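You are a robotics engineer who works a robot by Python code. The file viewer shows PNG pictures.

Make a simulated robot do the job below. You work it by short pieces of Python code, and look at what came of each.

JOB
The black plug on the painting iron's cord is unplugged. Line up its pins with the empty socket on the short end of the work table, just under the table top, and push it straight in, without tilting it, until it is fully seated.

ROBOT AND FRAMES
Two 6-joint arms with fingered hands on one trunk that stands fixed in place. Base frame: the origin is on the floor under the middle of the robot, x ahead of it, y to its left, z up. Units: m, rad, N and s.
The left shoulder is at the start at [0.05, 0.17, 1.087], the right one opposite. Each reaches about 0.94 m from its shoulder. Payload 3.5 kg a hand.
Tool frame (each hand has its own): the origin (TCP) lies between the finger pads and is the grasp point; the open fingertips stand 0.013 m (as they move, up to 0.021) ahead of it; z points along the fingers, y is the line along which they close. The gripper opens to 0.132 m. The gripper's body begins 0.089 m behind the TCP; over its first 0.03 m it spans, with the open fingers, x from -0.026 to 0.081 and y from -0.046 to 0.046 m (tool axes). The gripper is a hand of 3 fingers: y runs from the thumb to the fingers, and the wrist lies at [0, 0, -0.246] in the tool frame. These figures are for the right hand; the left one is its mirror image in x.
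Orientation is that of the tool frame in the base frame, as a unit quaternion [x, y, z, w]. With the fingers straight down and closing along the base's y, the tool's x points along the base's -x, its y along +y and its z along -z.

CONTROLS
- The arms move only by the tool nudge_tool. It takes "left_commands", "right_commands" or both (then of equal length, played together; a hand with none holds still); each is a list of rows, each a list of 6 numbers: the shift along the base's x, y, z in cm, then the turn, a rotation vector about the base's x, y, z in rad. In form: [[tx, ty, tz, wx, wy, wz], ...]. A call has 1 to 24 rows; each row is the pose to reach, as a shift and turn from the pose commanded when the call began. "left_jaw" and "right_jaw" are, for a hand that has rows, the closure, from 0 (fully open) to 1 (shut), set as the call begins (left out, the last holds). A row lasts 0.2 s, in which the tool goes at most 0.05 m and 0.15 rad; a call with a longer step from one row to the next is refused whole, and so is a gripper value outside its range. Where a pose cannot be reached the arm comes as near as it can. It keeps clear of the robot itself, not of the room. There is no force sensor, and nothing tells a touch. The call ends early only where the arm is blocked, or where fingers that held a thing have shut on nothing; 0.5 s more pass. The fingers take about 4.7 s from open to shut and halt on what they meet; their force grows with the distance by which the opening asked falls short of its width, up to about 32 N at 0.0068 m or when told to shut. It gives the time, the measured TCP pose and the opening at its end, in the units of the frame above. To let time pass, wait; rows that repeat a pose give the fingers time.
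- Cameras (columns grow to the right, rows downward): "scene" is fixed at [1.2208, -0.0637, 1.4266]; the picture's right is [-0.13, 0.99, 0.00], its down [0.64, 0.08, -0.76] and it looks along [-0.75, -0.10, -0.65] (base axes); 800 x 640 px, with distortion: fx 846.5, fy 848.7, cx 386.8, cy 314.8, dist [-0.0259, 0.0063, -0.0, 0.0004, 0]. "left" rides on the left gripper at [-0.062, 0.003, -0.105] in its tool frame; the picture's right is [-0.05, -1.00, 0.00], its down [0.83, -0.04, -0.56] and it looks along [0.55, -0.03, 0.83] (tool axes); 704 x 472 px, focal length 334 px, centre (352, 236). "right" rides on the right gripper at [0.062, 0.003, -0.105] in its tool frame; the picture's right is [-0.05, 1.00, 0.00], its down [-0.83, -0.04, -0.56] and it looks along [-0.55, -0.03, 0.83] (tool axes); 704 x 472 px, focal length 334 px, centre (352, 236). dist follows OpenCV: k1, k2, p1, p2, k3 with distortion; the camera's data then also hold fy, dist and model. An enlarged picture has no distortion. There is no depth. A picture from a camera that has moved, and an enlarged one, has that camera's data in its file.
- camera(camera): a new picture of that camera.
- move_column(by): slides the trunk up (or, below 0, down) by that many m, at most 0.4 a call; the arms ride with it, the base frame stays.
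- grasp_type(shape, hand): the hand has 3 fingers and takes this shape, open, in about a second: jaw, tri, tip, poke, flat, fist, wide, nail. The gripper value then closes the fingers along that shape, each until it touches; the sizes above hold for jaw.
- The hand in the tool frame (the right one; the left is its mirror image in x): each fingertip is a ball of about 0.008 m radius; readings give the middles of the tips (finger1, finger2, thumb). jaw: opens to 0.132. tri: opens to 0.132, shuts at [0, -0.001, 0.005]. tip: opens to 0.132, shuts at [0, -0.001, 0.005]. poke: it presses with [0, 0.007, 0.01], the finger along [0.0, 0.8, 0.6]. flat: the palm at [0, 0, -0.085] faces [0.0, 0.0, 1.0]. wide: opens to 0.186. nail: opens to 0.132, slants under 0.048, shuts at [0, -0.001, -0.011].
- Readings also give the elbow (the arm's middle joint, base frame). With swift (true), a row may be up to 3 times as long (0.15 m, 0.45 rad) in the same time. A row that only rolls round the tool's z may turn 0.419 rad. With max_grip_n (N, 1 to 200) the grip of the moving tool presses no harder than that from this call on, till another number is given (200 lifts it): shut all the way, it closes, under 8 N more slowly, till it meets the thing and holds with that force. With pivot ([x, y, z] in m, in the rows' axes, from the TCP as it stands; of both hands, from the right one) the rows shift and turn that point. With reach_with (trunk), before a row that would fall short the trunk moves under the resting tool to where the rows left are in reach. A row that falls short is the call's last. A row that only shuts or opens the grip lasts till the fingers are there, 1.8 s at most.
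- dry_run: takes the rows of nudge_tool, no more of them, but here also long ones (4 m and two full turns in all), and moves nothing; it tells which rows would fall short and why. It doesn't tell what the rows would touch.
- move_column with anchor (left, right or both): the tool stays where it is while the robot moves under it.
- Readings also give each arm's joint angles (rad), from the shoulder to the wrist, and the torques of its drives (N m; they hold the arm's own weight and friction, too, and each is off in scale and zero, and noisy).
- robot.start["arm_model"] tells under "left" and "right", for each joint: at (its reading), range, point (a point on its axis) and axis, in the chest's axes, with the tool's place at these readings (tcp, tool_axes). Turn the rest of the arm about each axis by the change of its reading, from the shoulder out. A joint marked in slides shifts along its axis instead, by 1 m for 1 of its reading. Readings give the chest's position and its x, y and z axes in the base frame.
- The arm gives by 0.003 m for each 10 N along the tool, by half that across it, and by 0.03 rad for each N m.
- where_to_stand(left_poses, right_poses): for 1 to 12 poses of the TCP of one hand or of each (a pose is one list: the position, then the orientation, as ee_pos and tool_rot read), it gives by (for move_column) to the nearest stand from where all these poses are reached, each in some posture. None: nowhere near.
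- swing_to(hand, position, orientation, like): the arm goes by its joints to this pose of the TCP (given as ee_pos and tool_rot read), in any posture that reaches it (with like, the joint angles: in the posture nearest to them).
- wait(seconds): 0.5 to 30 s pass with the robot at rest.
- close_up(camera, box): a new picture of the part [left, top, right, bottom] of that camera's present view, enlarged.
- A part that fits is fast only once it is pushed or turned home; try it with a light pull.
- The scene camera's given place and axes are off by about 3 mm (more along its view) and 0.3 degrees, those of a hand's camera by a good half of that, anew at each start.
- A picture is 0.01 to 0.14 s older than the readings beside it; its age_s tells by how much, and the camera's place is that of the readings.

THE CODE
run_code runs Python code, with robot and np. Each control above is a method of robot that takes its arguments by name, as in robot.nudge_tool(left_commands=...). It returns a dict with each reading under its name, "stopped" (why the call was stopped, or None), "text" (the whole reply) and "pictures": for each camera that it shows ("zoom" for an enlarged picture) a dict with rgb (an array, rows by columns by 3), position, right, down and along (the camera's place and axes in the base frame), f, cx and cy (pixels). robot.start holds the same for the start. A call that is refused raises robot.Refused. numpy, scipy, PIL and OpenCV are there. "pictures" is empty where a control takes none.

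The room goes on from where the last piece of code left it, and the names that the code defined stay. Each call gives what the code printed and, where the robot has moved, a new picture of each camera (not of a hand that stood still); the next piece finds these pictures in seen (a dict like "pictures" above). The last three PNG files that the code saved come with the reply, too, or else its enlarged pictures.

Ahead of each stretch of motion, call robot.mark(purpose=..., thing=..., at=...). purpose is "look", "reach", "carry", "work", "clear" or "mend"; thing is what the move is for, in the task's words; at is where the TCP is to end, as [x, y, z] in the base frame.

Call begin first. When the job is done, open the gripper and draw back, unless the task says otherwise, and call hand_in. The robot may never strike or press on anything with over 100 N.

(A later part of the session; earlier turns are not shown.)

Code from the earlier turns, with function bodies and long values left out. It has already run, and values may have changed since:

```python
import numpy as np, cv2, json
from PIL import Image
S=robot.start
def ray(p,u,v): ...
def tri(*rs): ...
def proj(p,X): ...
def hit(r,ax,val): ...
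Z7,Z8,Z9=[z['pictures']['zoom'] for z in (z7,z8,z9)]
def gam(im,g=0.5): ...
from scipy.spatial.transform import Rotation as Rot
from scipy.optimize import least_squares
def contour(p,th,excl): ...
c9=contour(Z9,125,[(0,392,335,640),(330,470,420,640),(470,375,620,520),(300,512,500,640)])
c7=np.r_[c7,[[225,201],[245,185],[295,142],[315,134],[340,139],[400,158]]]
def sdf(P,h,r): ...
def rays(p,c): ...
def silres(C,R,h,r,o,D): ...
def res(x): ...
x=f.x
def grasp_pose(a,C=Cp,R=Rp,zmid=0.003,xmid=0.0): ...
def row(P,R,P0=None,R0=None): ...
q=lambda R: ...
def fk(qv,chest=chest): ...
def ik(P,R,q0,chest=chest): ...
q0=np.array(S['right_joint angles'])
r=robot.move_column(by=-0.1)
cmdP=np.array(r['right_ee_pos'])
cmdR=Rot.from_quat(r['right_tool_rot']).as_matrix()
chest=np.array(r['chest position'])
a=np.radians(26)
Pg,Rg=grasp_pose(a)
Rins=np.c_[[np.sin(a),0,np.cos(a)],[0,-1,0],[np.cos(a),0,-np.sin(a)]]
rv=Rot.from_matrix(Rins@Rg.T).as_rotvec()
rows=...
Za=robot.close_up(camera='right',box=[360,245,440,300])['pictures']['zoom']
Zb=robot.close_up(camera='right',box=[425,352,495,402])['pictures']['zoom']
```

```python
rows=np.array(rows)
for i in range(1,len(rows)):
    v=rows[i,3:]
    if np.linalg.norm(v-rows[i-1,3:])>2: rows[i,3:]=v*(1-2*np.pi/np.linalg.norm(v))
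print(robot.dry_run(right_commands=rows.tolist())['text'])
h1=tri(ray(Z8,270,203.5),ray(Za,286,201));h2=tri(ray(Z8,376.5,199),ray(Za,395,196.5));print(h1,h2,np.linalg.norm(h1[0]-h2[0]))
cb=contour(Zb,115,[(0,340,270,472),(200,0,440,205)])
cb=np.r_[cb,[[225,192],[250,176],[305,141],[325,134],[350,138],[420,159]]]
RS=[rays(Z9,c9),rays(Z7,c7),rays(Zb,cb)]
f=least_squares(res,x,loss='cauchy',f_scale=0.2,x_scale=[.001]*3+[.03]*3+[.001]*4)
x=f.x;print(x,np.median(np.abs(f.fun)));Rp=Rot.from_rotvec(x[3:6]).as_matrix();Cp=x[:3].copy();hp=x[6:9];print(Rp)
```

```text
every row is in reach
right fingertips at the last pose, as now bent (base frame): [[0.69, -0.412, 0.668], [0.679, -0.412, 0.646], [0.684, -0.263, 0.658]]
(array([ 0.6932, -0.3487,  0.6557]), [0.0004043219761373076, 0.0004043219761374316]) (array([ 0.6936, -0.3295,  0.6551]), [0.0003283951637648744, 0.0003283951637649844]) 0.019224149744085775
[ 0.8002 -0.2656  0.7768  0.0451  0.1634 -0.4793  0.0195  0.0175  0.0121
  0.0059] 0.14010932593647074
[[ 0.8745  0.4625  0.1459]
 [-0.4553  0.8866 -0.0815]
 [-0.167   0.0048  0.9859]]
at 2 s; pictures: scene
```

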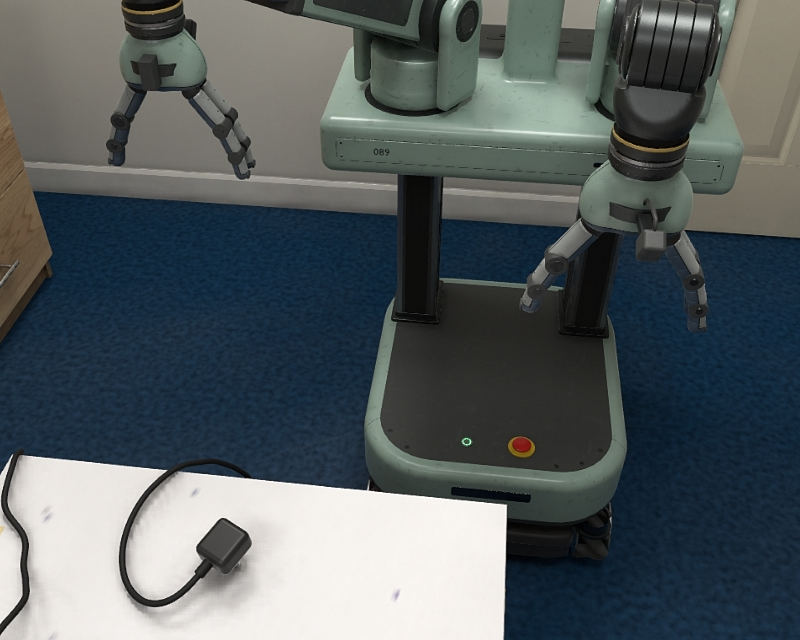

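```python
def ease(n,k=1.0):
    t=np.arange(1,n+1)/n;return (1-k)*t+k*(1-np.cos(np.pi*t))/2
def show(r):
    print('stopped',r['stopped'],'t',r['time_s'])
    for k in ('right_ee_pos','right_tool_rot','right_opening','right_fingertips','right_joint angles','right_joint torques','chest position'): print(k,r[k])
def pose(r): return np.array(r['right_ee_pos']),Rot.from_quat(r['right_tool_rot']).as_matrix()
LOG=[]
def go(poses,**kw):
    global cmdP,cmdR,last
    rows=[[float(v) for v in row(P,R)] for P,R in poses]
    r=robot.nudge_tool(right_commands=rows,**kw)
    cmdP,cmdR=poses[-1][0].copy(),poses[-1][1].copy();last=r;LOG.append((cmdP,cmdR,r))
    show(r);P,R=pose(r);print('err',(P-cmdP)*1000,Rot.from_matrix(R@cmdR.T).as_rotvec())
    return r
def rint(R0,R1,s): return Rot.from_rotvec(Rot.from_matrix(R1@R0.T).as_rotvec()*s).as_matrix()@R0
a=np.radians(25);Pg,Rg=grasp_pose(a,Cp,Rp)
Ppre=Pg-0.045*Rg[:,2];Pc=np.array([0.75,-0.265,0.93])
poses=[((1-s)**2*cmdP+2*s*(1-s)*Pc+s*s*Ppre,rint(cmdR,Rg,s)) for s in ease(16)]
print(max(np.linalg.norm(np.diff([p for p,_ in poses],axis=0),axis=1)))
robot.mark(purpose='reach',thing="black plug on the iron's cord",at=[float(v) for v in Pg])
r=go(poses,right_jaw=0.55)
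```

```text
0.04635353725215925
stopped None t 6.4
right_ee_pos [0.7884, -0.2599, 0.8271]
right_tool_rot [0.237, 0.962, -0.03, 0.129]
right_opening 0.0582
right_fingertips [[0.0118, 0.0376, 0.006], [-0.0121, 0.0375, 0.0065], [0.0001, -0.0392, 0.0039]]
right_joint angles [0.087, 1.688, 0.0, 0.269, -0.099, -1.442, -1.176]
right_joint torques [1.81, 13.77, 0.03, 2.2, -0.06, 0.23, 0.03]
chest position [-0.0004, -0.0004, 0.9846]
err [-0.3846 -0.0306 -0.8903] [ 0.      0.0031 -0.0018]
at 6 s; pictures: scene, right
```

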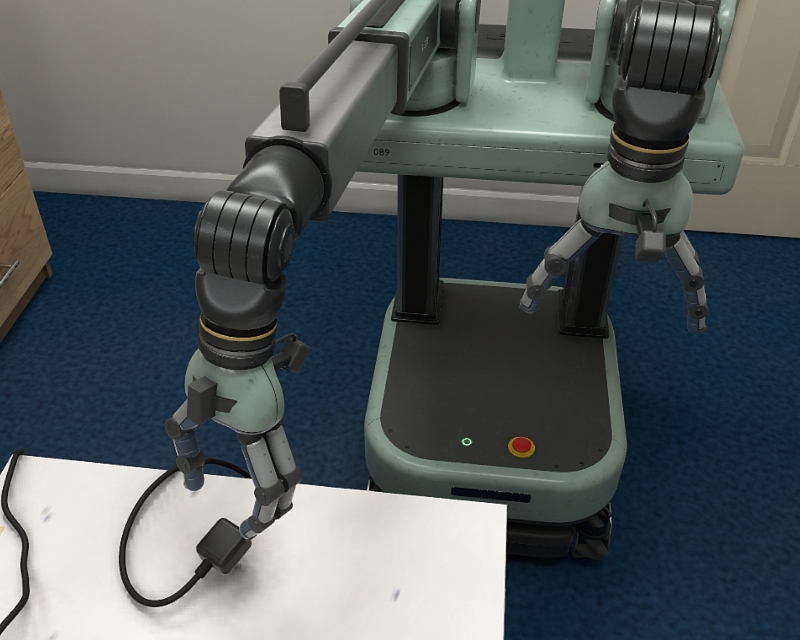

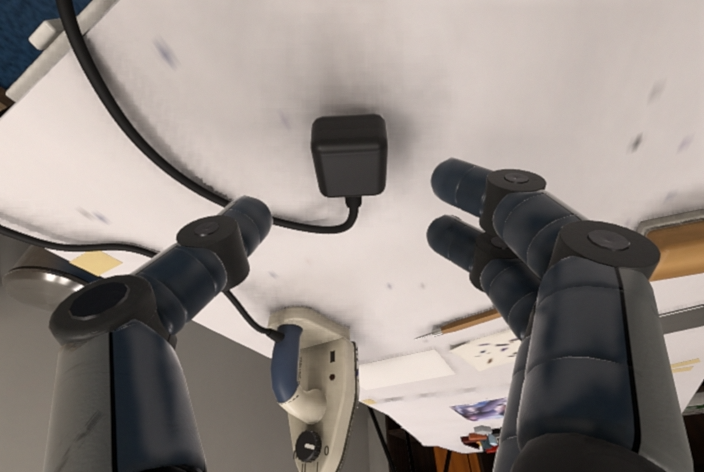

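```python
P2=dict(seen)
Zc=robot.close_up(camera='right',box=[270,100,430,215])['pictures']['zoom']
Zd=robot.close_up(camera='scene',box=[150,400,330,600])['pictures']['zoom']
def boxpts(h,r,n=4000):
    rng=np.random.default_rng(0);u=rng.normal(size=(n,3));u/=np.linalg.norm(u,axis=1)[:,None]
    return np.sign(u)*(h-r)+u*r
def overlay(p,C,R,im=None,pins=True):
    im=gam(p['rgb'],0.6).copy() if im is None else im
    hull=cv2.convexHull((proj(p,boxpts(hp,x[9])@R.T+C)*16).astype(np.int32));cv2.polylines(im,[hull],True,(255,0,0),1,cv2.LINE_AA,4)
    if pins:
        for sy in (-1,1):
            pts=boxpts(np.array([.0024,.0024,.0095]),.0024,800)+[0,sy*.0095,-.012-.0095]
            hull=cv2.convexHull((proj(p,pts@R.T+C)*16).astype(np.int32));cv2.polylines(im,[hull],True,(0,255,0),1,cv2.LINE_AA,4)
    return im
Image.fromarray(overlay(Zc,Cp,Rp)).save('a.png')
im=overlay(Zd,Cp,Rp);P,R=pose(last)
for t in last['right_fingertips']:
    u=proj(Zd,P+R@np.array(t))[0];cv2.circle(im,tuple(int(v) for v in u),int(.008*Zd['f']/0.74),(255,255,0),1)
Image.fromarray(im).save('b.png')
```

```text
at 6 s; pictures: a.png, b.png
```

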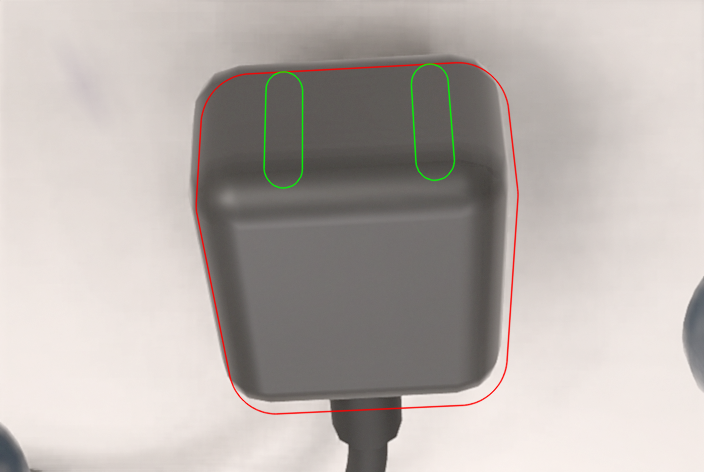

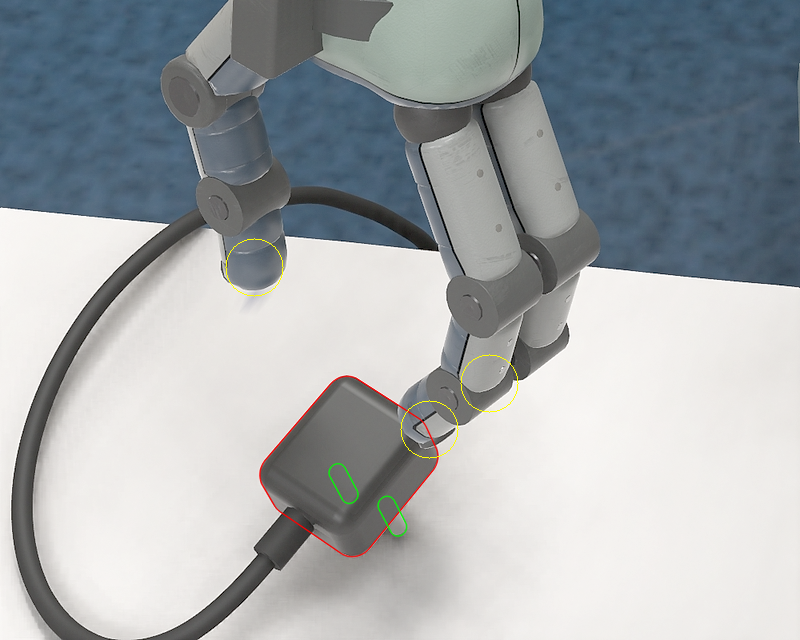

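```python
Cg=Cp-0.0005*np.array(Zc['down'])
Pg,Rg=grasp_pose(a,Cg,Rp,zmid=0.0037)
Pg=Pg+np.array([0.0003,0,0.0006])
poses=[(cmdP+(Pg-cmdP)*s,Rg) for s in ease(6)]
d=robot.dry_run(right_commands=[row(*p) for p in poses]);print(d['text'])
if d['text'].startswith('every'):
    r=go(poses)
    Ze=robot.close_up(camera='right',box=[230,130,490,305])['pictures']['zoom']
    Zf=robot.close_up(camera='scene',box=[160,470,300,600])['pictures']['zoom']
    Image.fromarray(overlay(Ze,Cp,Rp)).save('a.png');Image.fromarray(overlay(Zf,Cp,Rp)).save('b.png')
    P,R=pose(r);print([(P+R@np.array(t)-Cp)@Rp for t in r['right_fingertips']])
```

```text
every row is in reach
right fingertips at the last pose, as now bent (base frame): [[0.808, -0.227, 0.776], [0.828, -0.238, 0.783], [0.783, -0.299, 0.781]]
stopped None t 8.0
right_ee_pos [0.8004, -0.2632, 0.7838]
right_tool_rot [0.238, 0.962, -0.03, 0.129]
right_opening 0.058
right_fingertips [[0.0118, 0.0376, 0.006], [-0.0121, 0.0375, 0.0065], [0.0001, -0.0392, 0.0039]]
right_joint angles [0.093, 1.627, 0.0, 0.276, -0.099, -1.379, -1.175]
right_joint torques [1.78, 13.29, -0.03, 0.91, -0.07, 0.33, 0.01]
chest position [-0.0004, -0.0004, 0.9846]
err [ 0.8105  1.8908 -1.7164] [ 0.0003  0.003  -0.0038]
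[array([-0.0101,  0.0398, -0.0037]), array([0.0118, 0.0397, 0.0059]), array([-0.0007, -0.037 ,  0.0032])]
at 8 s; pictures: scene, right, a.png, b.png
```

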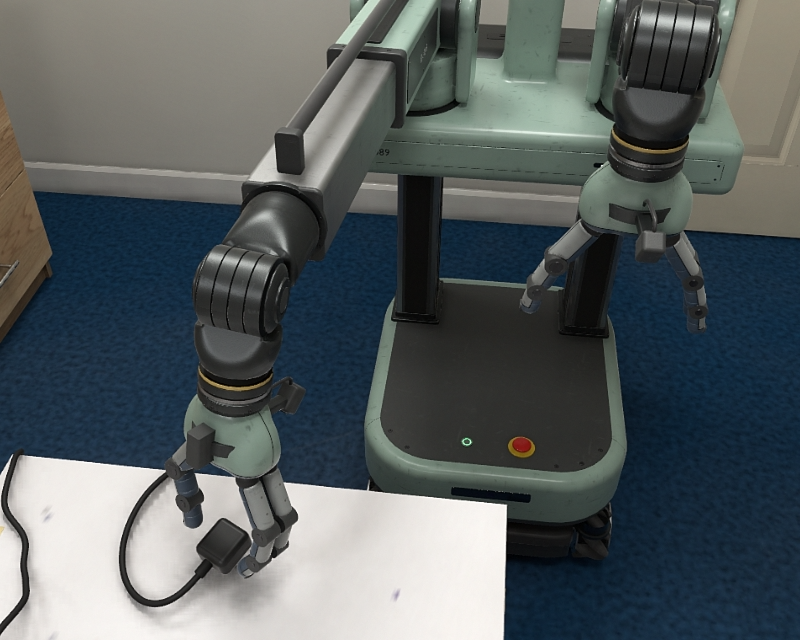

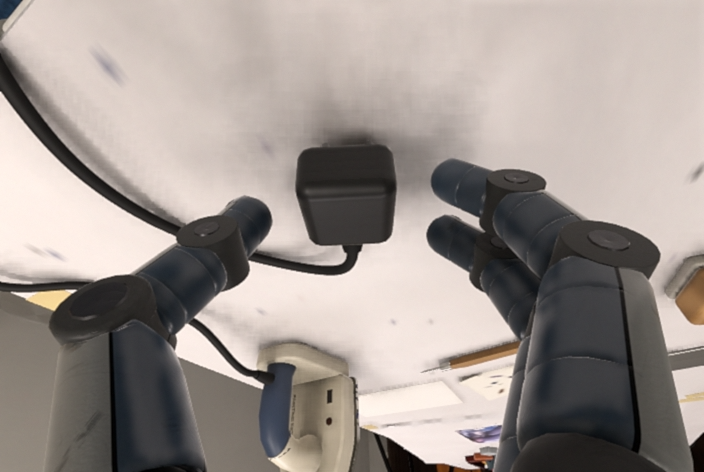

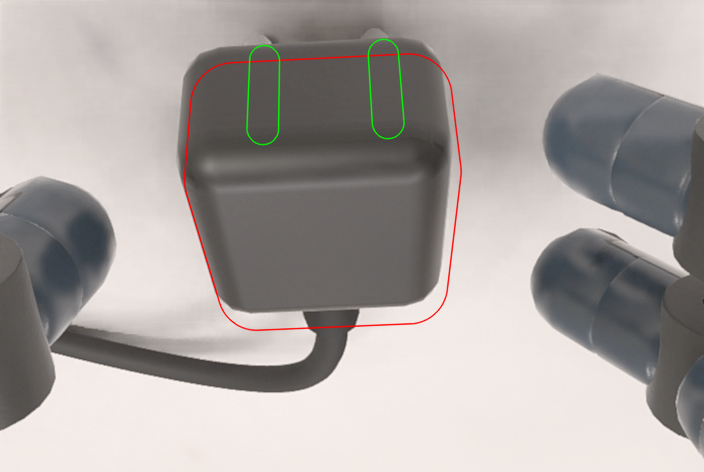

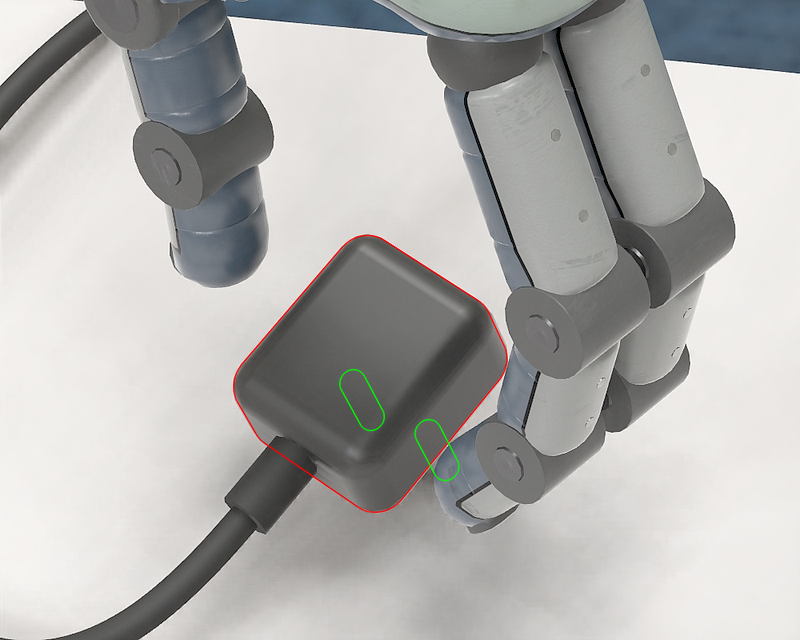

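```python
def tips_overlay(p,r,im,rad=.0085):
    P,R=pose(r)
    for t in r['right_fingertips']:
        pts=boxpts(np.ones(3)*rad,rad,1500)+P+R@np.array(t)
        hull=cv2.convexHull((proj(p,pts)*16).astype(np.int32));cv2.polylines(im,[hull],True,(255,255,0),1,cv2.LINE_AA,4)
    return im
Image.fromarray(tips_overlay(Ze,last,overlay(Ze,Cp,Rp))).save('a.png');Image.fromarray(tips_overlay(Zf,last,overlay(Zf,Cp,Rp))).save('b.png')
P,R=pose(last);print((Ze['position']-P)@R,Ze['right']@R,Ze['down']@R,Ze['along']@R)
P,R=pose(LOG[0][2]);print((Zc['position']-P)@R,Zc['right']@R,Zc['down']@R,Zc['along']@R)
P,R=pose(S);print((Z7['position']-P)@R,Z7['right']@R,Z7['down']@R,Z7['along']@R)
c=robot.camera(camera='right');print(c.keys(),c['text'])
```

```text
[ 0.0624  0.0013 -0.107 ] [-0.0489  0.9987 -0.0005] [-0.8308 -0.0409 -0.555 ] [-0.5544 -0.0267  0.8319]
[ 0.061   0.0032 -0.1049] [-0.0509  0.9988 -0.0004] [-0.8298 -0.0425 -0.5563] [-0.5557 -0.0279  0.8309]
[ 0.0613  0.0046 -0.1045] [-0.0524  0.9986 -0.0011] [-0.8288 -0.0441 -0.5579] [-0.5572 -0.0283  0.83  ]
dict_keys(['stopped', 'text', 'taken', 'pictures']) taken
at 8 s; pictures: a.png, b.png
```

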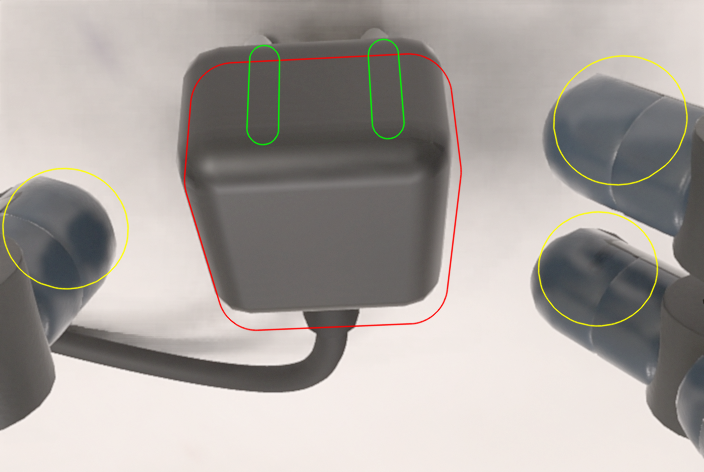

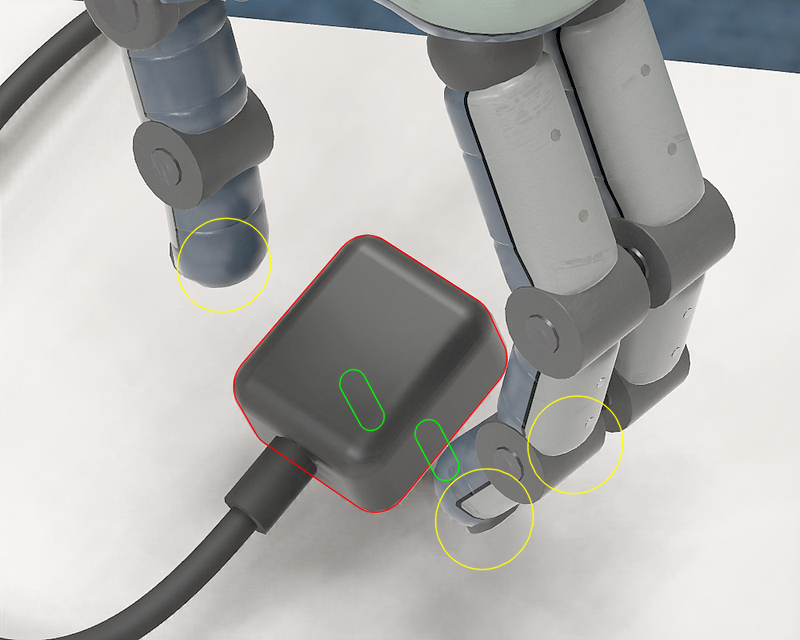

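```python
for nm,e,f_ in (('thumb',(57+8,238+18),(222,240)),('f2',(586+8,283+18),(479,483))):
    t=tri(ray(Ze,*e),ray(Zf,*f_));print(nm,t,(t[0]-Cp)@Rp,'tool',(t[0]-cmdP)@cmdR)
Zg=robot.close_up(camera='scene',box=[170,490,230,545])['pictures']['zoom']
Zh=robot.close_up(camera='scene',box=[225,530,295,590])['pictures']['zoom']
Zi=robot.close_up(camera='right',box=[200,130,520,305])['pictures']['zoom']
for n_,z_ in zip('abc',(Zg,Zh,Zi)): Image.fromarray(gam(z_['rgb'],.6)).save(n_+'.png');print(z_['f'],z_['position'])
```

```text
thumb (array([ 0.7825, -0.2973,  0.7864]), [0.0005997928452423477, 0.0005997928452424282]) [-0.0026 -0.0363  0.0095] tool [-0.0001 -0.0365 -0.0011]
f2 (array([ 0.8274, -0.2372,  0.7883]), [0.0002500891296439982, 0.0002500891296440398]) [0.0089 0.0377 0.0129] tool [-0.012   0.0376  0.0006]
9777.0 [ 1.2208 -0.0637  1.4266]
8960.1 [ 1.2208 -0.0637  1.4266]
735.8 [ 0.7227 -0.2212  0.8707]
at 8 s; pictures: a.png, b.png, c.png
```

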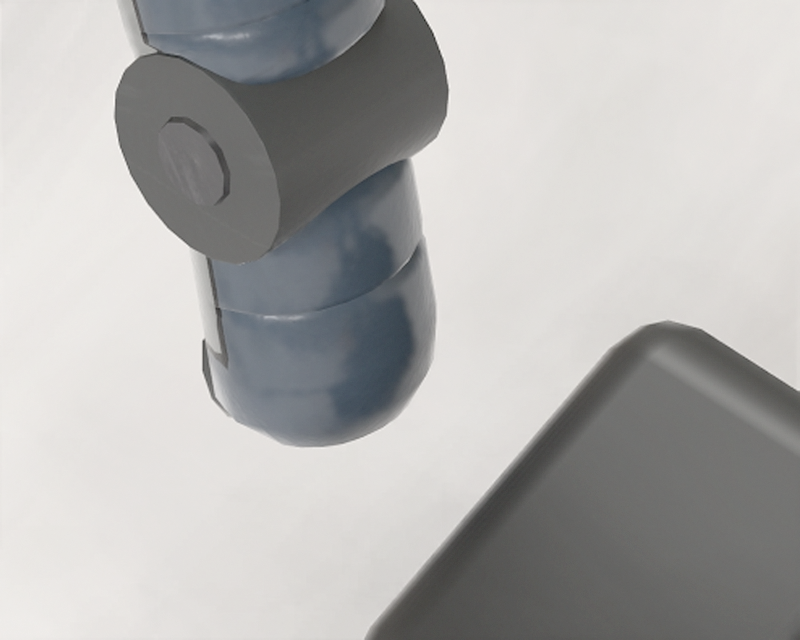

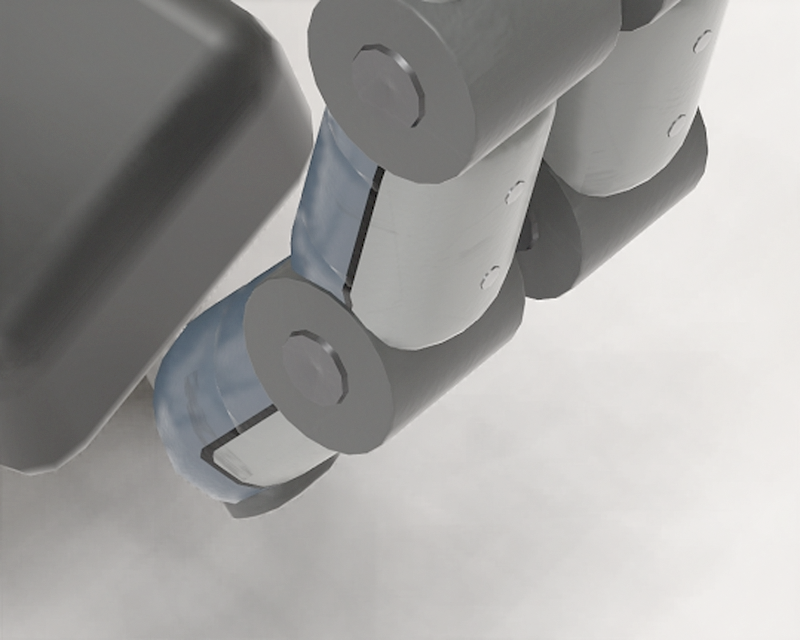

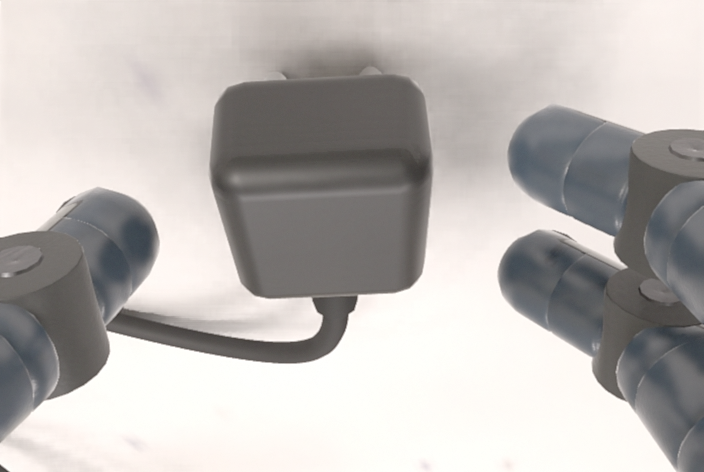

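```python
Pg2=cmdP+0.0045*Rg[:,2]-0.0005*Rg[:,1]
r=go([(Pg2,Rg),(Pg2,Rg)],right_jaw=1.0)
Zj=robot.close_up(camera='right',box=[230,130,490,305])['pictures']['zoom']
Zk=robot.close_up(camera='scene',box=[160,470,300,600])['pictures']['zoom']
Image.fromarray(gam(Zj['rgb'],.6)).save('a.png');Image.fromarray(overlay(Zk,Cp,Rp,pins=False)).save('b.png')
```

```text
stopped None t 8.9
right_ee_pos [0.8004, -0.2645, 0.78]
right_tool_rot [0.237, 0.962, -0.03, 0.129]
right_opening 0.0334
right_fingertips [[0.0116, 0.0254, 0.0061], [-0.0124, 0.0252, 0.0059], [-0.0001, -0.0269, 0.004]]
right_joint angles [0.094, 1.618, 0.0, 0.276, -0.098, -1.37, -1.176]
right_joint torques [1.56, 13.8, 0.01, 0.73, -0.13, 0.23, 0.07]
chest position [-0.0004, -0.0004, 0.9846]
err [-0.0265  1.5677 -1.1753] [ 0.      0.0031 -0.0018]
at 9 s; pictures: scene, right, a.png, b.png
```

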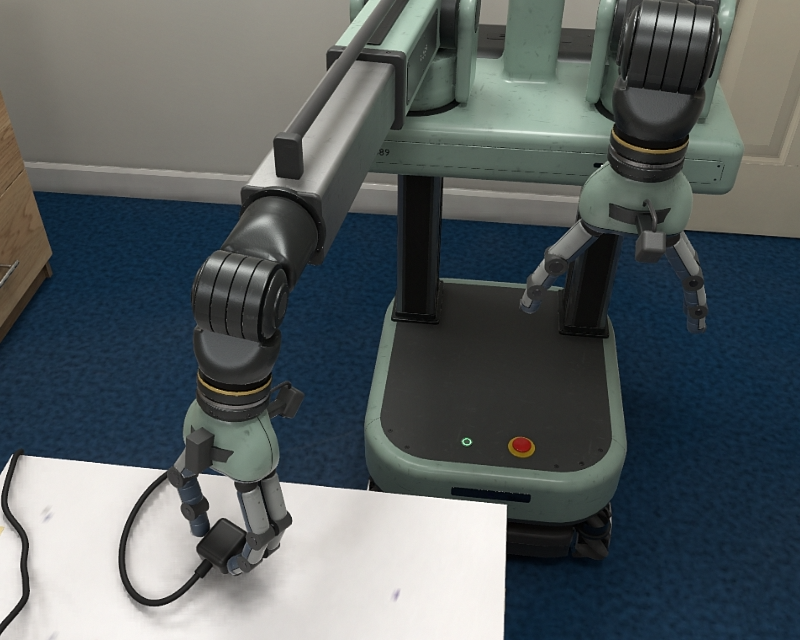

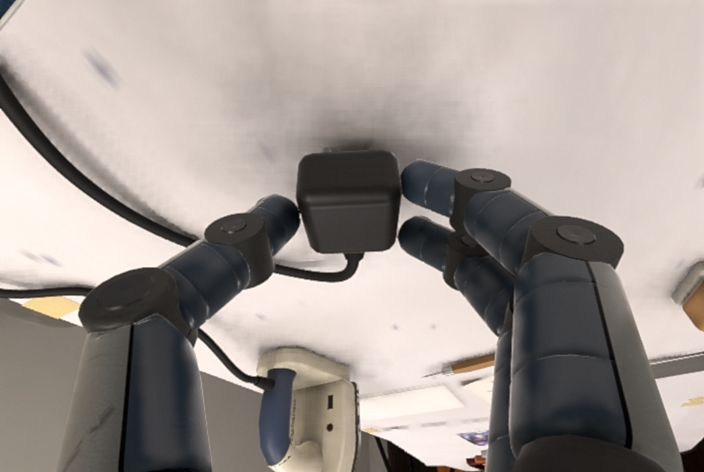

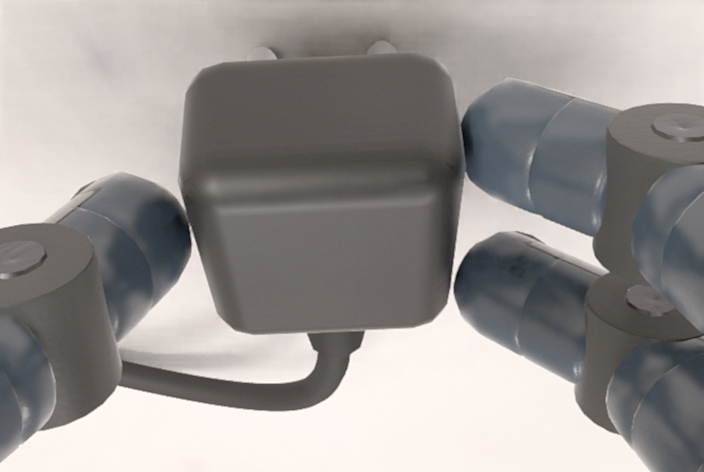

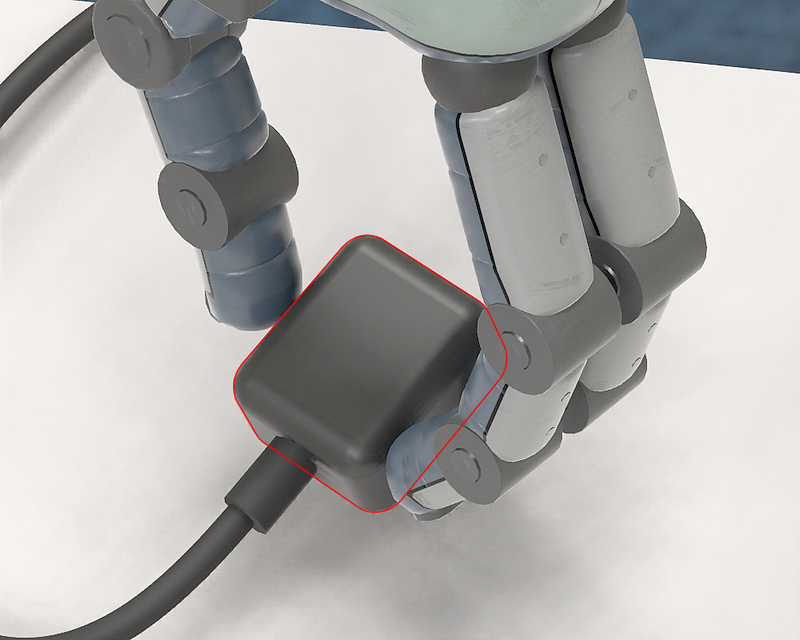

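```python
from scipy.interpolate import PchipInterpolator, CubicSpline
Rt_in_p=Rp.T@Rg   # tool axes in the plug frame
def toolR(psi,th): return Rot.from_euler('ZY',[psi,th],degrees=True).as_matrix()@Rt_in_p
K=np.array([list(cmdP)+[-27.5,9.6],[0.785,-0.266,0.825,-38,11],[0.722,-0.285,0.855,-92,23],[0.665,-0.315,0.845,-142,44],[0.628,-0.335,0.77,-171,69],[0.628,-0.339,0.668,-180,90]])
tk=np.array([0,0.6,1.6,2.6,3.6,4.6]);sp=PchipInterpolator(tk,K)
def P_at(t):
    k=sp(t);return k[:3],toolR(k[3],k[4])
seg1=[P_at(2.6*s) for s in ease(24,0.6)];seg2=[P_at(2.6+2*s) for s in ease(16,0.8)]
qq=np.array(last['right_joint angles']);pp=(cmdP,cmdR)
for P,R in seg1+seg2:
    qq=ik(P,R,qq,chest);print(P,qq,round(np.linalg.norm(Rot.from_matrix(R@pp[1].T).as_rotvec()),3));pp=(P,R)
print(robot.dry_run(right_commands=[row(*p) for p in (seg1+seg2)[1::2]])['text'])
Zj=robot.close_up(camera='right',box=[230,130,490,305])['pictures']['zoom'];Image.fromarray(gam(Zj['rgb'],.6)).save('a.png')
```

```text
[ 0.7998 -0.2661  0.7856] [ 0.0942  1.6249 -0.      0.2769 -0.1027 -1.3767 -1.1731] 0.006
[ 0.7987 -0.266   0.7912] [ 0.0936  1.633   0.      0.2767 -0.1047 -1.3867 -1.1636] 0.01
[ 0.7972 -0.266   0.7976] [ 0.0926  1.6425 -0.      0.2764 -0.1081 -1.3998 -1.1471] 0.017
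[ 0.7951 -0.266   0.8048] [ 0.0912  1.6531  0.      0.2763 -0.1128 -1.4163 -1.1218] 0.025
[ 0.7923 -0.266   0.8122] [ 0.0895  1.6643  0.      0.2762 -0.1189 -1.4358 -1.0869] 0.035
[ 0.7888 -0.266   0.8193] [ 0.0875  1.6751 -0.      0.2761 -0.1259 -1.4576 -1.0428] 0.045
[ 0.7847 -0.266   0.8254] [ 0.0855  1.6846 -0.      0.2759 -0.1331 -1.4805 -0.9909] 0.053
[ 0.7792 -0.2666  0.831 ] [ 0.0845  1.6938  0.      0.2761 -0.1404 -1.5099 -0.9181] 0.076
[ 0.7717 -0.2682  0.8368] [ 0.0859  1.7035 -0.      0.2771 -0.1452 -1.5498 -0.8159] 0.109
[ 0.7627 -0.2707  0.8423] [ 0.0912  1.7132 -0.      0.2785 -0.143  -1.5962 -0.6907] 0.137
[ 0.7527 -0.2739  0.8473] [ 0.1013  1.7221  0.      0.2794 -0.1304 -1.6434 -0.5507] 0.156
[ 0.7422 -0.2775  0.8513] [ 0.1163  1.7297  0.      0.2789 -0.1069 -1.685  -0.405 ] 0.165
[ 0.732  -0.2812  0.854 ] [ 0.1349  1.7355 -0.      0.2763 -0.0746 -1.7159 -0.2637] 0.162
[ 0.7227 -0.2847  0.855 ] [ 0.155   1.7389 -0.      0.2717 -0.0377 -1.7338 -0.1369] 0.147
[ 0.7142 -0.2883  0.8548] [ 0.1766  1.7405  0.      0.2654  0.0024 -1.7405 -0.0226] 0.135
[ 0.706  -0.2922  0.8542] [ 0.2006  1.7413 -0.      0.2569  0.0466 -1.7374  0.0884] 0.135
[ 0.6981 -0.2963  0.8532] [ 0.2255  1.7414 -0.      0.2465  0.0911 -1.7246  0.1922] 0.13
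[ 0.6909 -0.3003  0.8521] [ 0.2495  1.7407  0.      0.2347  0.1331 -1.7036  0.2856] 0.121
[ 0.6845 -0.3039  0.8508] [ 0.2715  1.7393 -0.      0.2223  0.1703 -1.6768  0.3666] 0.109
[ 0.6789 -0.3072  0.8494] [ 0.2907  1.7373  0.      0.21    0.2021 -1.6471  0.4344] 0.095
[ 0.6742 -0.3099  0.8481] [ 0.3069  1.7349  0.      0.1985  0.2283 -1.6171  0.4893] 0.08
[ 0.6703 -0.3121  0.8469] [ 0.32    1.7323 -0.      0.1883  0.2493 -1.5891  0.5322] 0.065
[ 0.6673 -0.3138  0.8459] [ 0.3303  1.7297  0.      0.1798  0.2658 -1.5647  0.5646] 0.051
[ 0.665 -0.315  0.845] [ 0.338   1.7273 -0.      0.1731  0.2782 -1.5448  0.5878] 0.039
[ 0.6632 -0.316   0.8441] [ 0.3441  1.725  -0.      0.1675  0.2879 -1.528   0.6055] 0.031
[ 0.6598 -0.3177  0.8418] [ 0.3546  1.7193 -0.      0.1573  0.3047 -1.4956  0.6351] 0.054
[ 0.6549 -0.3202  0.8372] [ 0.369   1.7077  0.      0.142   0.3276 -1.444   0.6733] 0.075
[ 0.6487 -0.3233  0.8293] [ 0.386   1.6872 -0.      0.1217  0.3551 -1.3699  0.7151] 0.094
[ 0.6418 -0.3267  0.8178] [ 0.4035  1.6549  0.      0.0977  0.3866 -1.2715  0.7539] 0.107
[ 0.6351 -0.3302  0.8031] [ 0.419   1.609  -0.      0.0726  0.4227 -1.1511  0.7813] 0.112
[ 0.63   -0.3331  0.7865] [ 0.4305  1.5509 -0.      0.0501  0.4674 -1.0168  0.788 ] 0.107
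[ 0.628 -0.335  0.77 ] [ 0.4373  1.4864 -0.      0.0341  0.5274 -0.884   0.7646] 0.094
[ 0.628  -0.3362  0.7538] [ 0.4402  1.419  -0.      0.0237  0.6068 -0.7579  0.7116] 0.083
[ 0.628  -0.3371  0.7371] [ 0.4404  1.3483 -0.      0.017   0.712  -0.6374  0.6277] 0.077
[ 0.628  -0.3379  0.7206] [ 0.4393  1.279  -0.      0.0143  0.8536 -0.5338  0.5016] 0.068
[ 0.628  -0.3385  0.7053] [ 0.4385  1.2157 -0.      0.0149  1.0338 -0.4574  0.3312] 0.057
[ 0.628  -0.3388  0.6917] [ 0.4387  1.1619 -0.      0.0178  1.2335 -0.413   0.1363] 0.046
[ 0.628  -0.3389  0.6807] [ 0.44    1.1199 -0.      0.0217  1.4145 -0.3963 -0.0435] 0.035
[ 0.628  -0.339   0.6726] [ 0.4417  1.0906 -0.      0.0254  1.5459 -0.3957 -0.1757] 0.024
[ 0.628 -0.339  0.668] [ 0.4431  1.0741 -0.      0.0278  1.6186 -0.3996 -0.2496] 0.013
every row is in reach
right fingertips at the last pose, as now bent (base frame): [[0.639, -0.363, 0.676], [0.628, -0.363, 0.654], [0.632, -0.311, 0.666]]
at 9 s; pictures: scene, a.png
```

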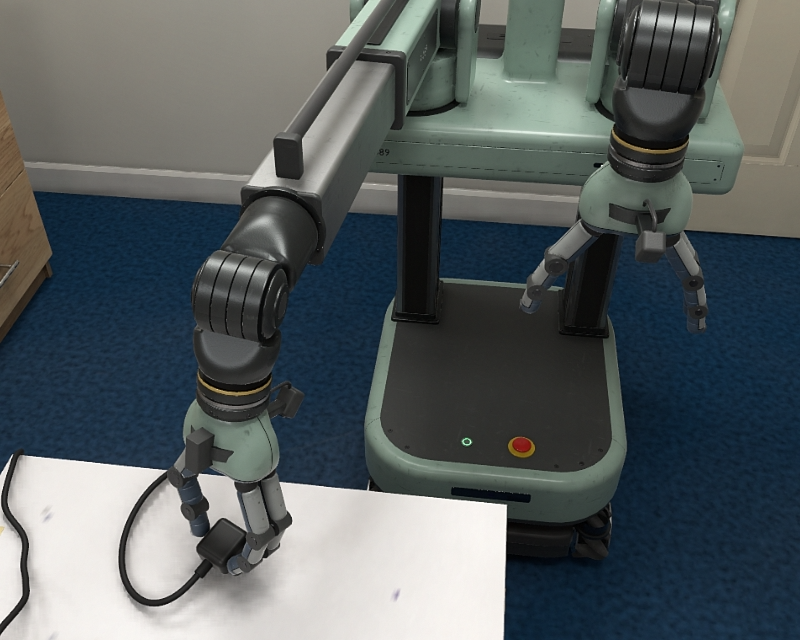

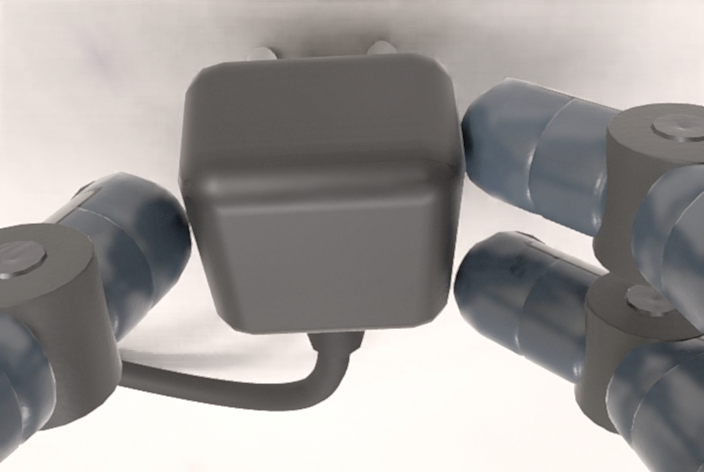

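```python
K=np.array([list(cmdP)+[-27.5,9.6],[0.782,-0.266,0.825,-38,11],[0.714,-0.285,0.855,-90,23],[0.66,-0.315,0.845,-140,44],[0.628,-0.335,0.77,-171,69],[0.628,-0.339,0.668,-180,90]])
sp=PchipInterpolator(tk,K)
def resample(fn,t0,t1,n,k=0.5,wl=0.022,wr=0.13):
    ts=np.linspace(t0,t1,300);ps=[fn(t) for t in ts]
    ds=[np.hypot(np.linalg.norm(b[0]-a_[0])/wl,np.linalg.norm(Rot.from_matrix(b[1]@a_[1].T).as_rotvec())/wr) for a_,b in zip(ps,ps[1:])]
    L=np.r_[0,np.cumsum(ds)];return [fn(np.interp(s*L[-1],L,ts)) for s in ease(n,k)]
seg1=resample(P_at,0,2.6,23,0.55)
pp=(cmdP,cmdR);mx=0;ms=0
for P,R in seg1:
    mx=max(mx,np.linalg.norm(Rot.from_matrix(R@pp[1].T).as_rotvec()));pp=(P,R);ms=max(ms,ik(P,R,np.array(last['right_joint angles']),chest)[3])
print(mx,ms)
assert mx<0.148 and ms<0.2785
robot.mark(purpose='carry',thing="black plug to the empty socket",at=[0.628,-0.339,0.665])
r=go(seg1)
```

```text
0.1261180434872018 0.2762892179452953
stopped None t 14.0
right_ee_pos [0.6607, -0.3147, 0.8443]
right_tool_rot [0.927, 0.339, 0.153, -0.055]
right_opening 0.0305
right_fingertips [[0.0121, 0.0241, 0.0046], [-0.0122, 0.0221, 0.0052], [-0.0004, -0.024, 0.0034]]
right_joint angles [0.34, 1.73, 0.0, 0.169, 0.279, -1.559, 0.552]
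right_joint torques [1.54, 11.33, 0.0, 3.01, 0.35, 0.28, 0.16]
chest position [-0.0005, -0.0005, 0.9846]
err [ 0.7  0.3 -0.7] [-0.0046  0.0028  0.0028]
at 14 s; pictures: scene, right
```

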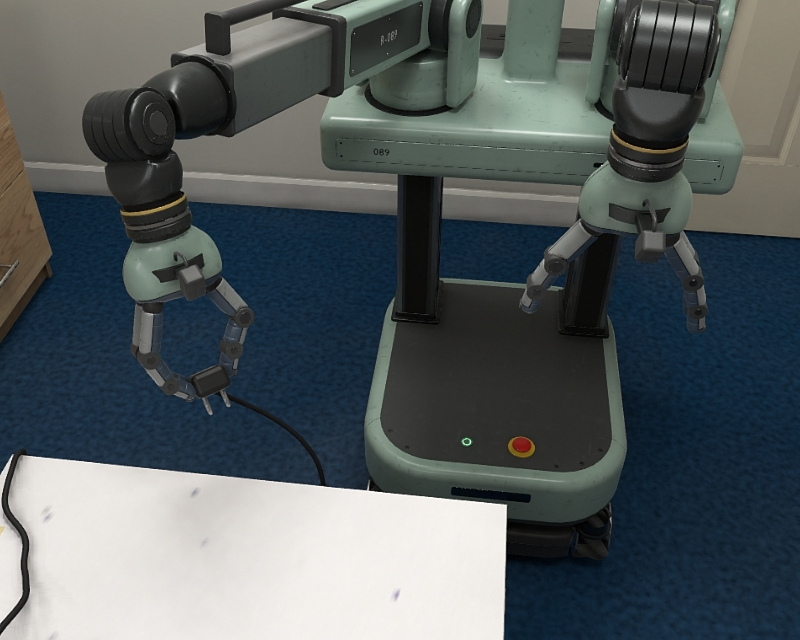

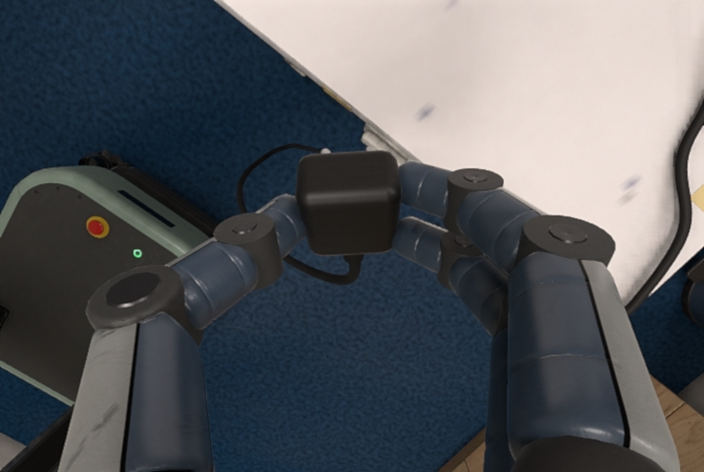

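```python
P3=dict(seen);r3=last
Zl=robot.close_up(camera='right',box=[270,140,430,262])['pictures']['zoom']
Zm=robot.close_up(camera='scene',box=[170,350,260,425])['pictures']['zoom']
Ln=robot.camera(camera='left')['pictures']['left']
Image.fromarray(gam(Zl['rgb'],.5)).save('a.png');Image.fromarray(gam(Zm['rgb'],.5)).save('b.png');Image.fromarray(Ln['rgb']).save('c.png')
print({k:v for k,v in Zl.items() if k!='rgb'});print({k:v for k,v in Zj.items() if k!='rgb'})
```

```text
{'position': array([ 0.6797, -0.3004,  0.9635]), 'right': array([ 0.6041, -0.7968, -0.0137]), 'down': array([-0.7677, -0.5866,  0.2581]), 'along': array([-0.2136, -0.1455, -0.9661]), 'f': 1294.0, 'cx': 359.7, 'cy': 371.4, 'age_s': 0.049}
{'position': array([ 0.7243, -0.2225,  0.8651]), 'right': array([0.5075, 0.8615, 0.0168]), 'down': array([ 0.5599, -0.3446,  0.7535]), 'along': array([ 0.655 , -0.373 , -0.6573]), 'f': 902.1, 'cx': 330.4, 'cy': 285.9, 'age_s': 0.036}
at 14 s; pictures: a.png, b.png, c.png
```

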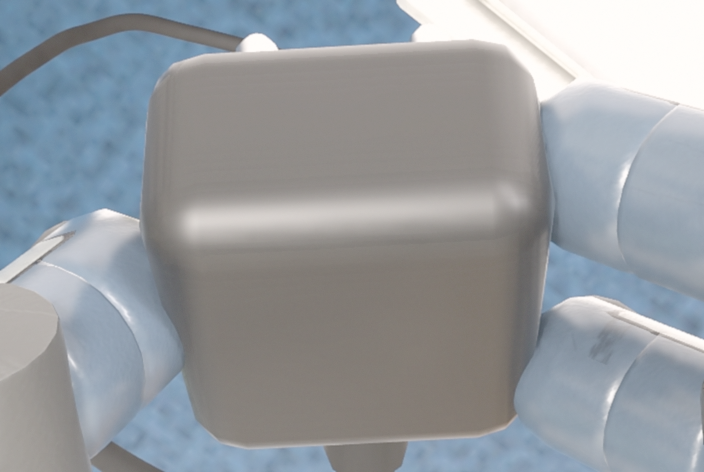

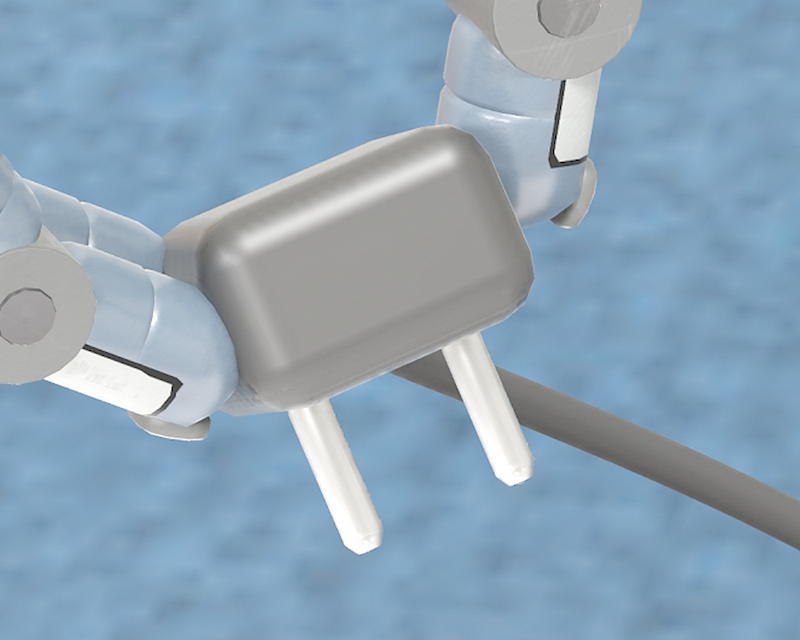

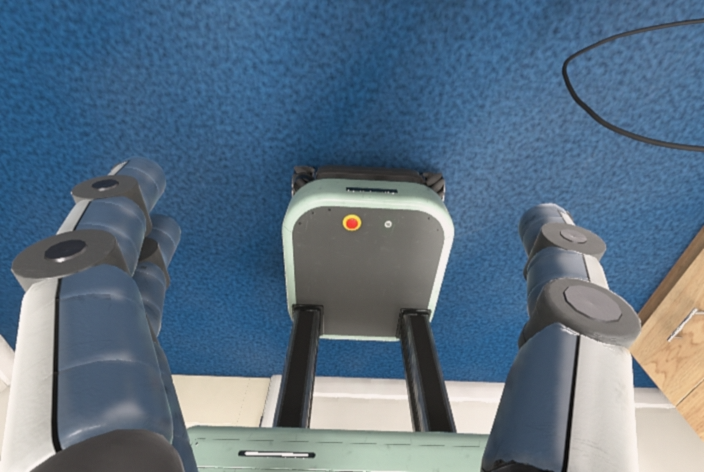

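```python
from scipy.ndimage import map_coordinates
SH=dict(h=np.array([.0195,.0175,.012]),r=.006,L=.019,s=.0095,pr=.0024)
def support(part,n,sh):
    # support point of a convex part, plug frame; n (N,3) unit
    if part==0: return np.sign(n)*(sh['h']-sh['r'])+n*sh['r']
    sy=(-1,1)[part-1];m=n.copy();m[:,2]=0;m/=np.linalg.norm(m,axis=1)[:,None]+1e-12
    z0=-sh['h'][2];c=[(z0,sh['pr']),(z0-sh['L']+.0013,sh['pr']),(z0-sh['L'],sh['pr']-.001)]
    cand=np.stack([m*rr+[0,sy*sh['s'],zz] for zz,rr in c]);k=(cand*n).sum(2).argmax(0)
    return cand[k,np.arange(len(n))]
_u=np.random.default_rng(1).normal(size=(6000,3));_u/=np.linalg.norm(_u,axis=1)[:,None]
def hull_of(p,C,R,part,sh): return cv2.convexHull(proj(p,support(part,_u,sh)@R.T+C).astype(np.float32))[:,0,:].astype(float)
def edges(p,C,R,sh,excl=(),w=7,step=7,g=0.5,minG=3):
    im=cv2.GaussianBlur(255*(p['rgb']/255.)**g,(0,0),1.2);out=[];hb=hull_of(p,C,R,0,sh).astype(np.float32)
    for part in range(3):
        H=hull_of(p,C,R,part,sh);H=np.r_[H,H[:1]];L=np.r_[0,np.cumsum(np.linalg.norm(np.diff(H,axis=0),axis=1))];cen=H.mean(0)
        at=lambda s:np.array([np.interp(s%L[-1],L,H[:,0]),np.interp(s%L[-1],L,H[:,1])])
        for s in np.arange(0,L[-1],step if part==0 else step/2):
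            q_=at(s);t=at(s+1.5)-at(s-1.5);t/=np.linalg.norm(t);n=np.array([t[1],-t[0]])
            if n@(q_-cen)<0:n=-n
            if any(x0<=q_[0]<=x1 and y0<=q_[1]<=y1 and (pt is None or pt==min(part,1)) for x0,y0,x1,y1,pt in excl): continue
            if part and cv2.pointPolygonTest(hb,tuple(map(float,q_)),True)>-5: continue
            ks=np.arange(-w,w+.01,.25);pts=q_+ks[:,None]*n
            if pts.min()<1 or pts[:,0].max()>im.shape[1]-2 or pts[:,1].max()>im.shape[0]-2: continue
            pr=np.stack([map_coordinates(im[:,:,c],[pts[:,1],pts[:,0]],order=1) for c in range(3)],1)
            G=np.linalg.norm(pr[4:]-pr[:-4],axis=1);k=G.argmax()
            if G[k]<minG or k in(0,len(G)-1): continue
            out.append((part,*(q_+ks[k+2]*n),*n))
    return np.array(out)
def eres(p,E,C,R,sh):
    # plane through the camera and the edge tangent; distance to the part's support, in px
    o=np.array(p['position']);B=np.c_[p['right'],p['down'],p['along']]
    xx=(E[:,1]-p['cx'])/p['f'];yy=(E[:,2]-p['cy'])/p['f']
    N=np.c_[E[:,3],E[:,4],-(E[:,3]*xx+E[:,4]*yy)]@B.T;N/=np.linalg.norm(N,axis=1)[:,None]
    out=np.zeros(len(E))
    for part in range(3):
        k=E[:,0]==part
        if not k.any(): continue
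        H=hull_of(p,C,R,part,sh);T=np.roll(H,-1,0)-H;ln=np.linalg.norm(T,axis=1);ok=ln>.05;T=T[ok]/ln[ok,None];Hn=np.c_[T[:,1],-T[:,0]];H=H[ok]
        Hn*=np.sign(((H-H.mean(0))*Hn).sum(1))[:,None]
        out[k]=((E[k,None,1:3]-H[None])*Hn[None]).sum(2).max(1)
    return out
def draw(p,C,R,sh,E=None,g=.5):
    im=gam(p['rgb'],g).copy()
    for part in range(3): cv2.polylines(im,[(hull_of(p,C,R,part,sh)*16).astype(np.int32)],True,(255,0,0),1,cv2.LINE_AA,4)
    if E is not None:
        for e in E: cv2.circle(im,(int(round(e[1])),int(round(e[2]))),1,(0,200,0),-1)
    return im
def fit(views,C,R,sh,free_shift=()):
    def f_(v):
        Rn=Rot.from_rotvec(v[3:6]*.02).as_matrix()@R;o=[]
        for i,(p,E) in enumerate(views):
            d=0
            if i in free_shift:
                j=6+2*free_shift.index(i);d=(v[j]*p['right']+v[j+1]*p['down'])*.001
            o.append(eres(p,E,C+v[:3]*.001+d,Rn,sh))
        return np.concatenate(o)
    def jac(v):
        f0=f_(v);return np.stack([(f_(v+.05*e)-f0)/.05 for e in np.eye(len(v))],1)
    s=least_squares(f_,np.zeros(6+2*len(free_shift)),jac=jac,loss='cauchy',f_scale=1.0,max_nfev=40)
    return C+s.x[:3]*.001,Rot.from_rotvec(s.x[3:6]*.02).as_matrix()@R,s.x[6:],np.median(np.abs(s.fun))
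Rh=cmdR@Rt_in_p.T
o,d=ray(Zl,349,250);Ch=o+d*0.128
o,d=ray(Zm,350,275);Cs=o+d*((Ch-o)@d);print(Ch,Cs)
Zm2=dict(Zm);Zm2['position']=Zm['position']+Ch-Cs
exl=[(0,215,200,375,None),(535,95,600,250,None),(505,305,600,425,None),(320,430,415,472,None)]
exm=[(485,140,540,230,0),(140,232,245,425,0),(280,390,335,420,0),(385,320,490,385,0)]
for w in (14,7,4):
    El=edges(Zl,Ch,Rh,SH,exl,w=w);Em=edges(Zm2,Ch,Rh,SH,exm,w=w)
    Ch,Rh,sft,e=fit([(Zl,El),(Zm2,Em)],Ch,Rh,SH,(1,));Zm2['position']=Zm2['position']-(sft[0]*Zm['right']+sft[1]*Zm['down'])*.001
    print(Ch,sft,e,np.degrees(Rot.from_matrix((cmdR@Rt_in_p.T).T@Rh).as_rotvec()))
Image.fromarray(draw(Zl,Ch,Rh,SH,El)).save('a.png');Image.fromarray(draw(Zm2,Ch,Rh,SH,Em)).save('b.png')
print((Ch-cmdP)@cmdR)
```

```text
[ 0.661  -0.3111  0.8373] [ 0.66   -0.3118  0.8386]
[ 0.6608 -0.3114  0.8391] [-0.5613  1.0312] 0.5598899596067852 [-1.0413 -1.4444 -0.2946]
[ 0.6608 -0.3114  0.8391] [-0.0346 -0.007 ] 0.48741418316775764 [-1.1109 -1.4104 -0.3083]
[ 0.6608 -0.3114  0.8391] [-0.0044 -0.0036] 0.47846143956518633 [-1.1215 -1.419  -0.2704]
[ 0.0008 -0.0023  0.0065]
at 14 s; pictures: a.png, b.png
```

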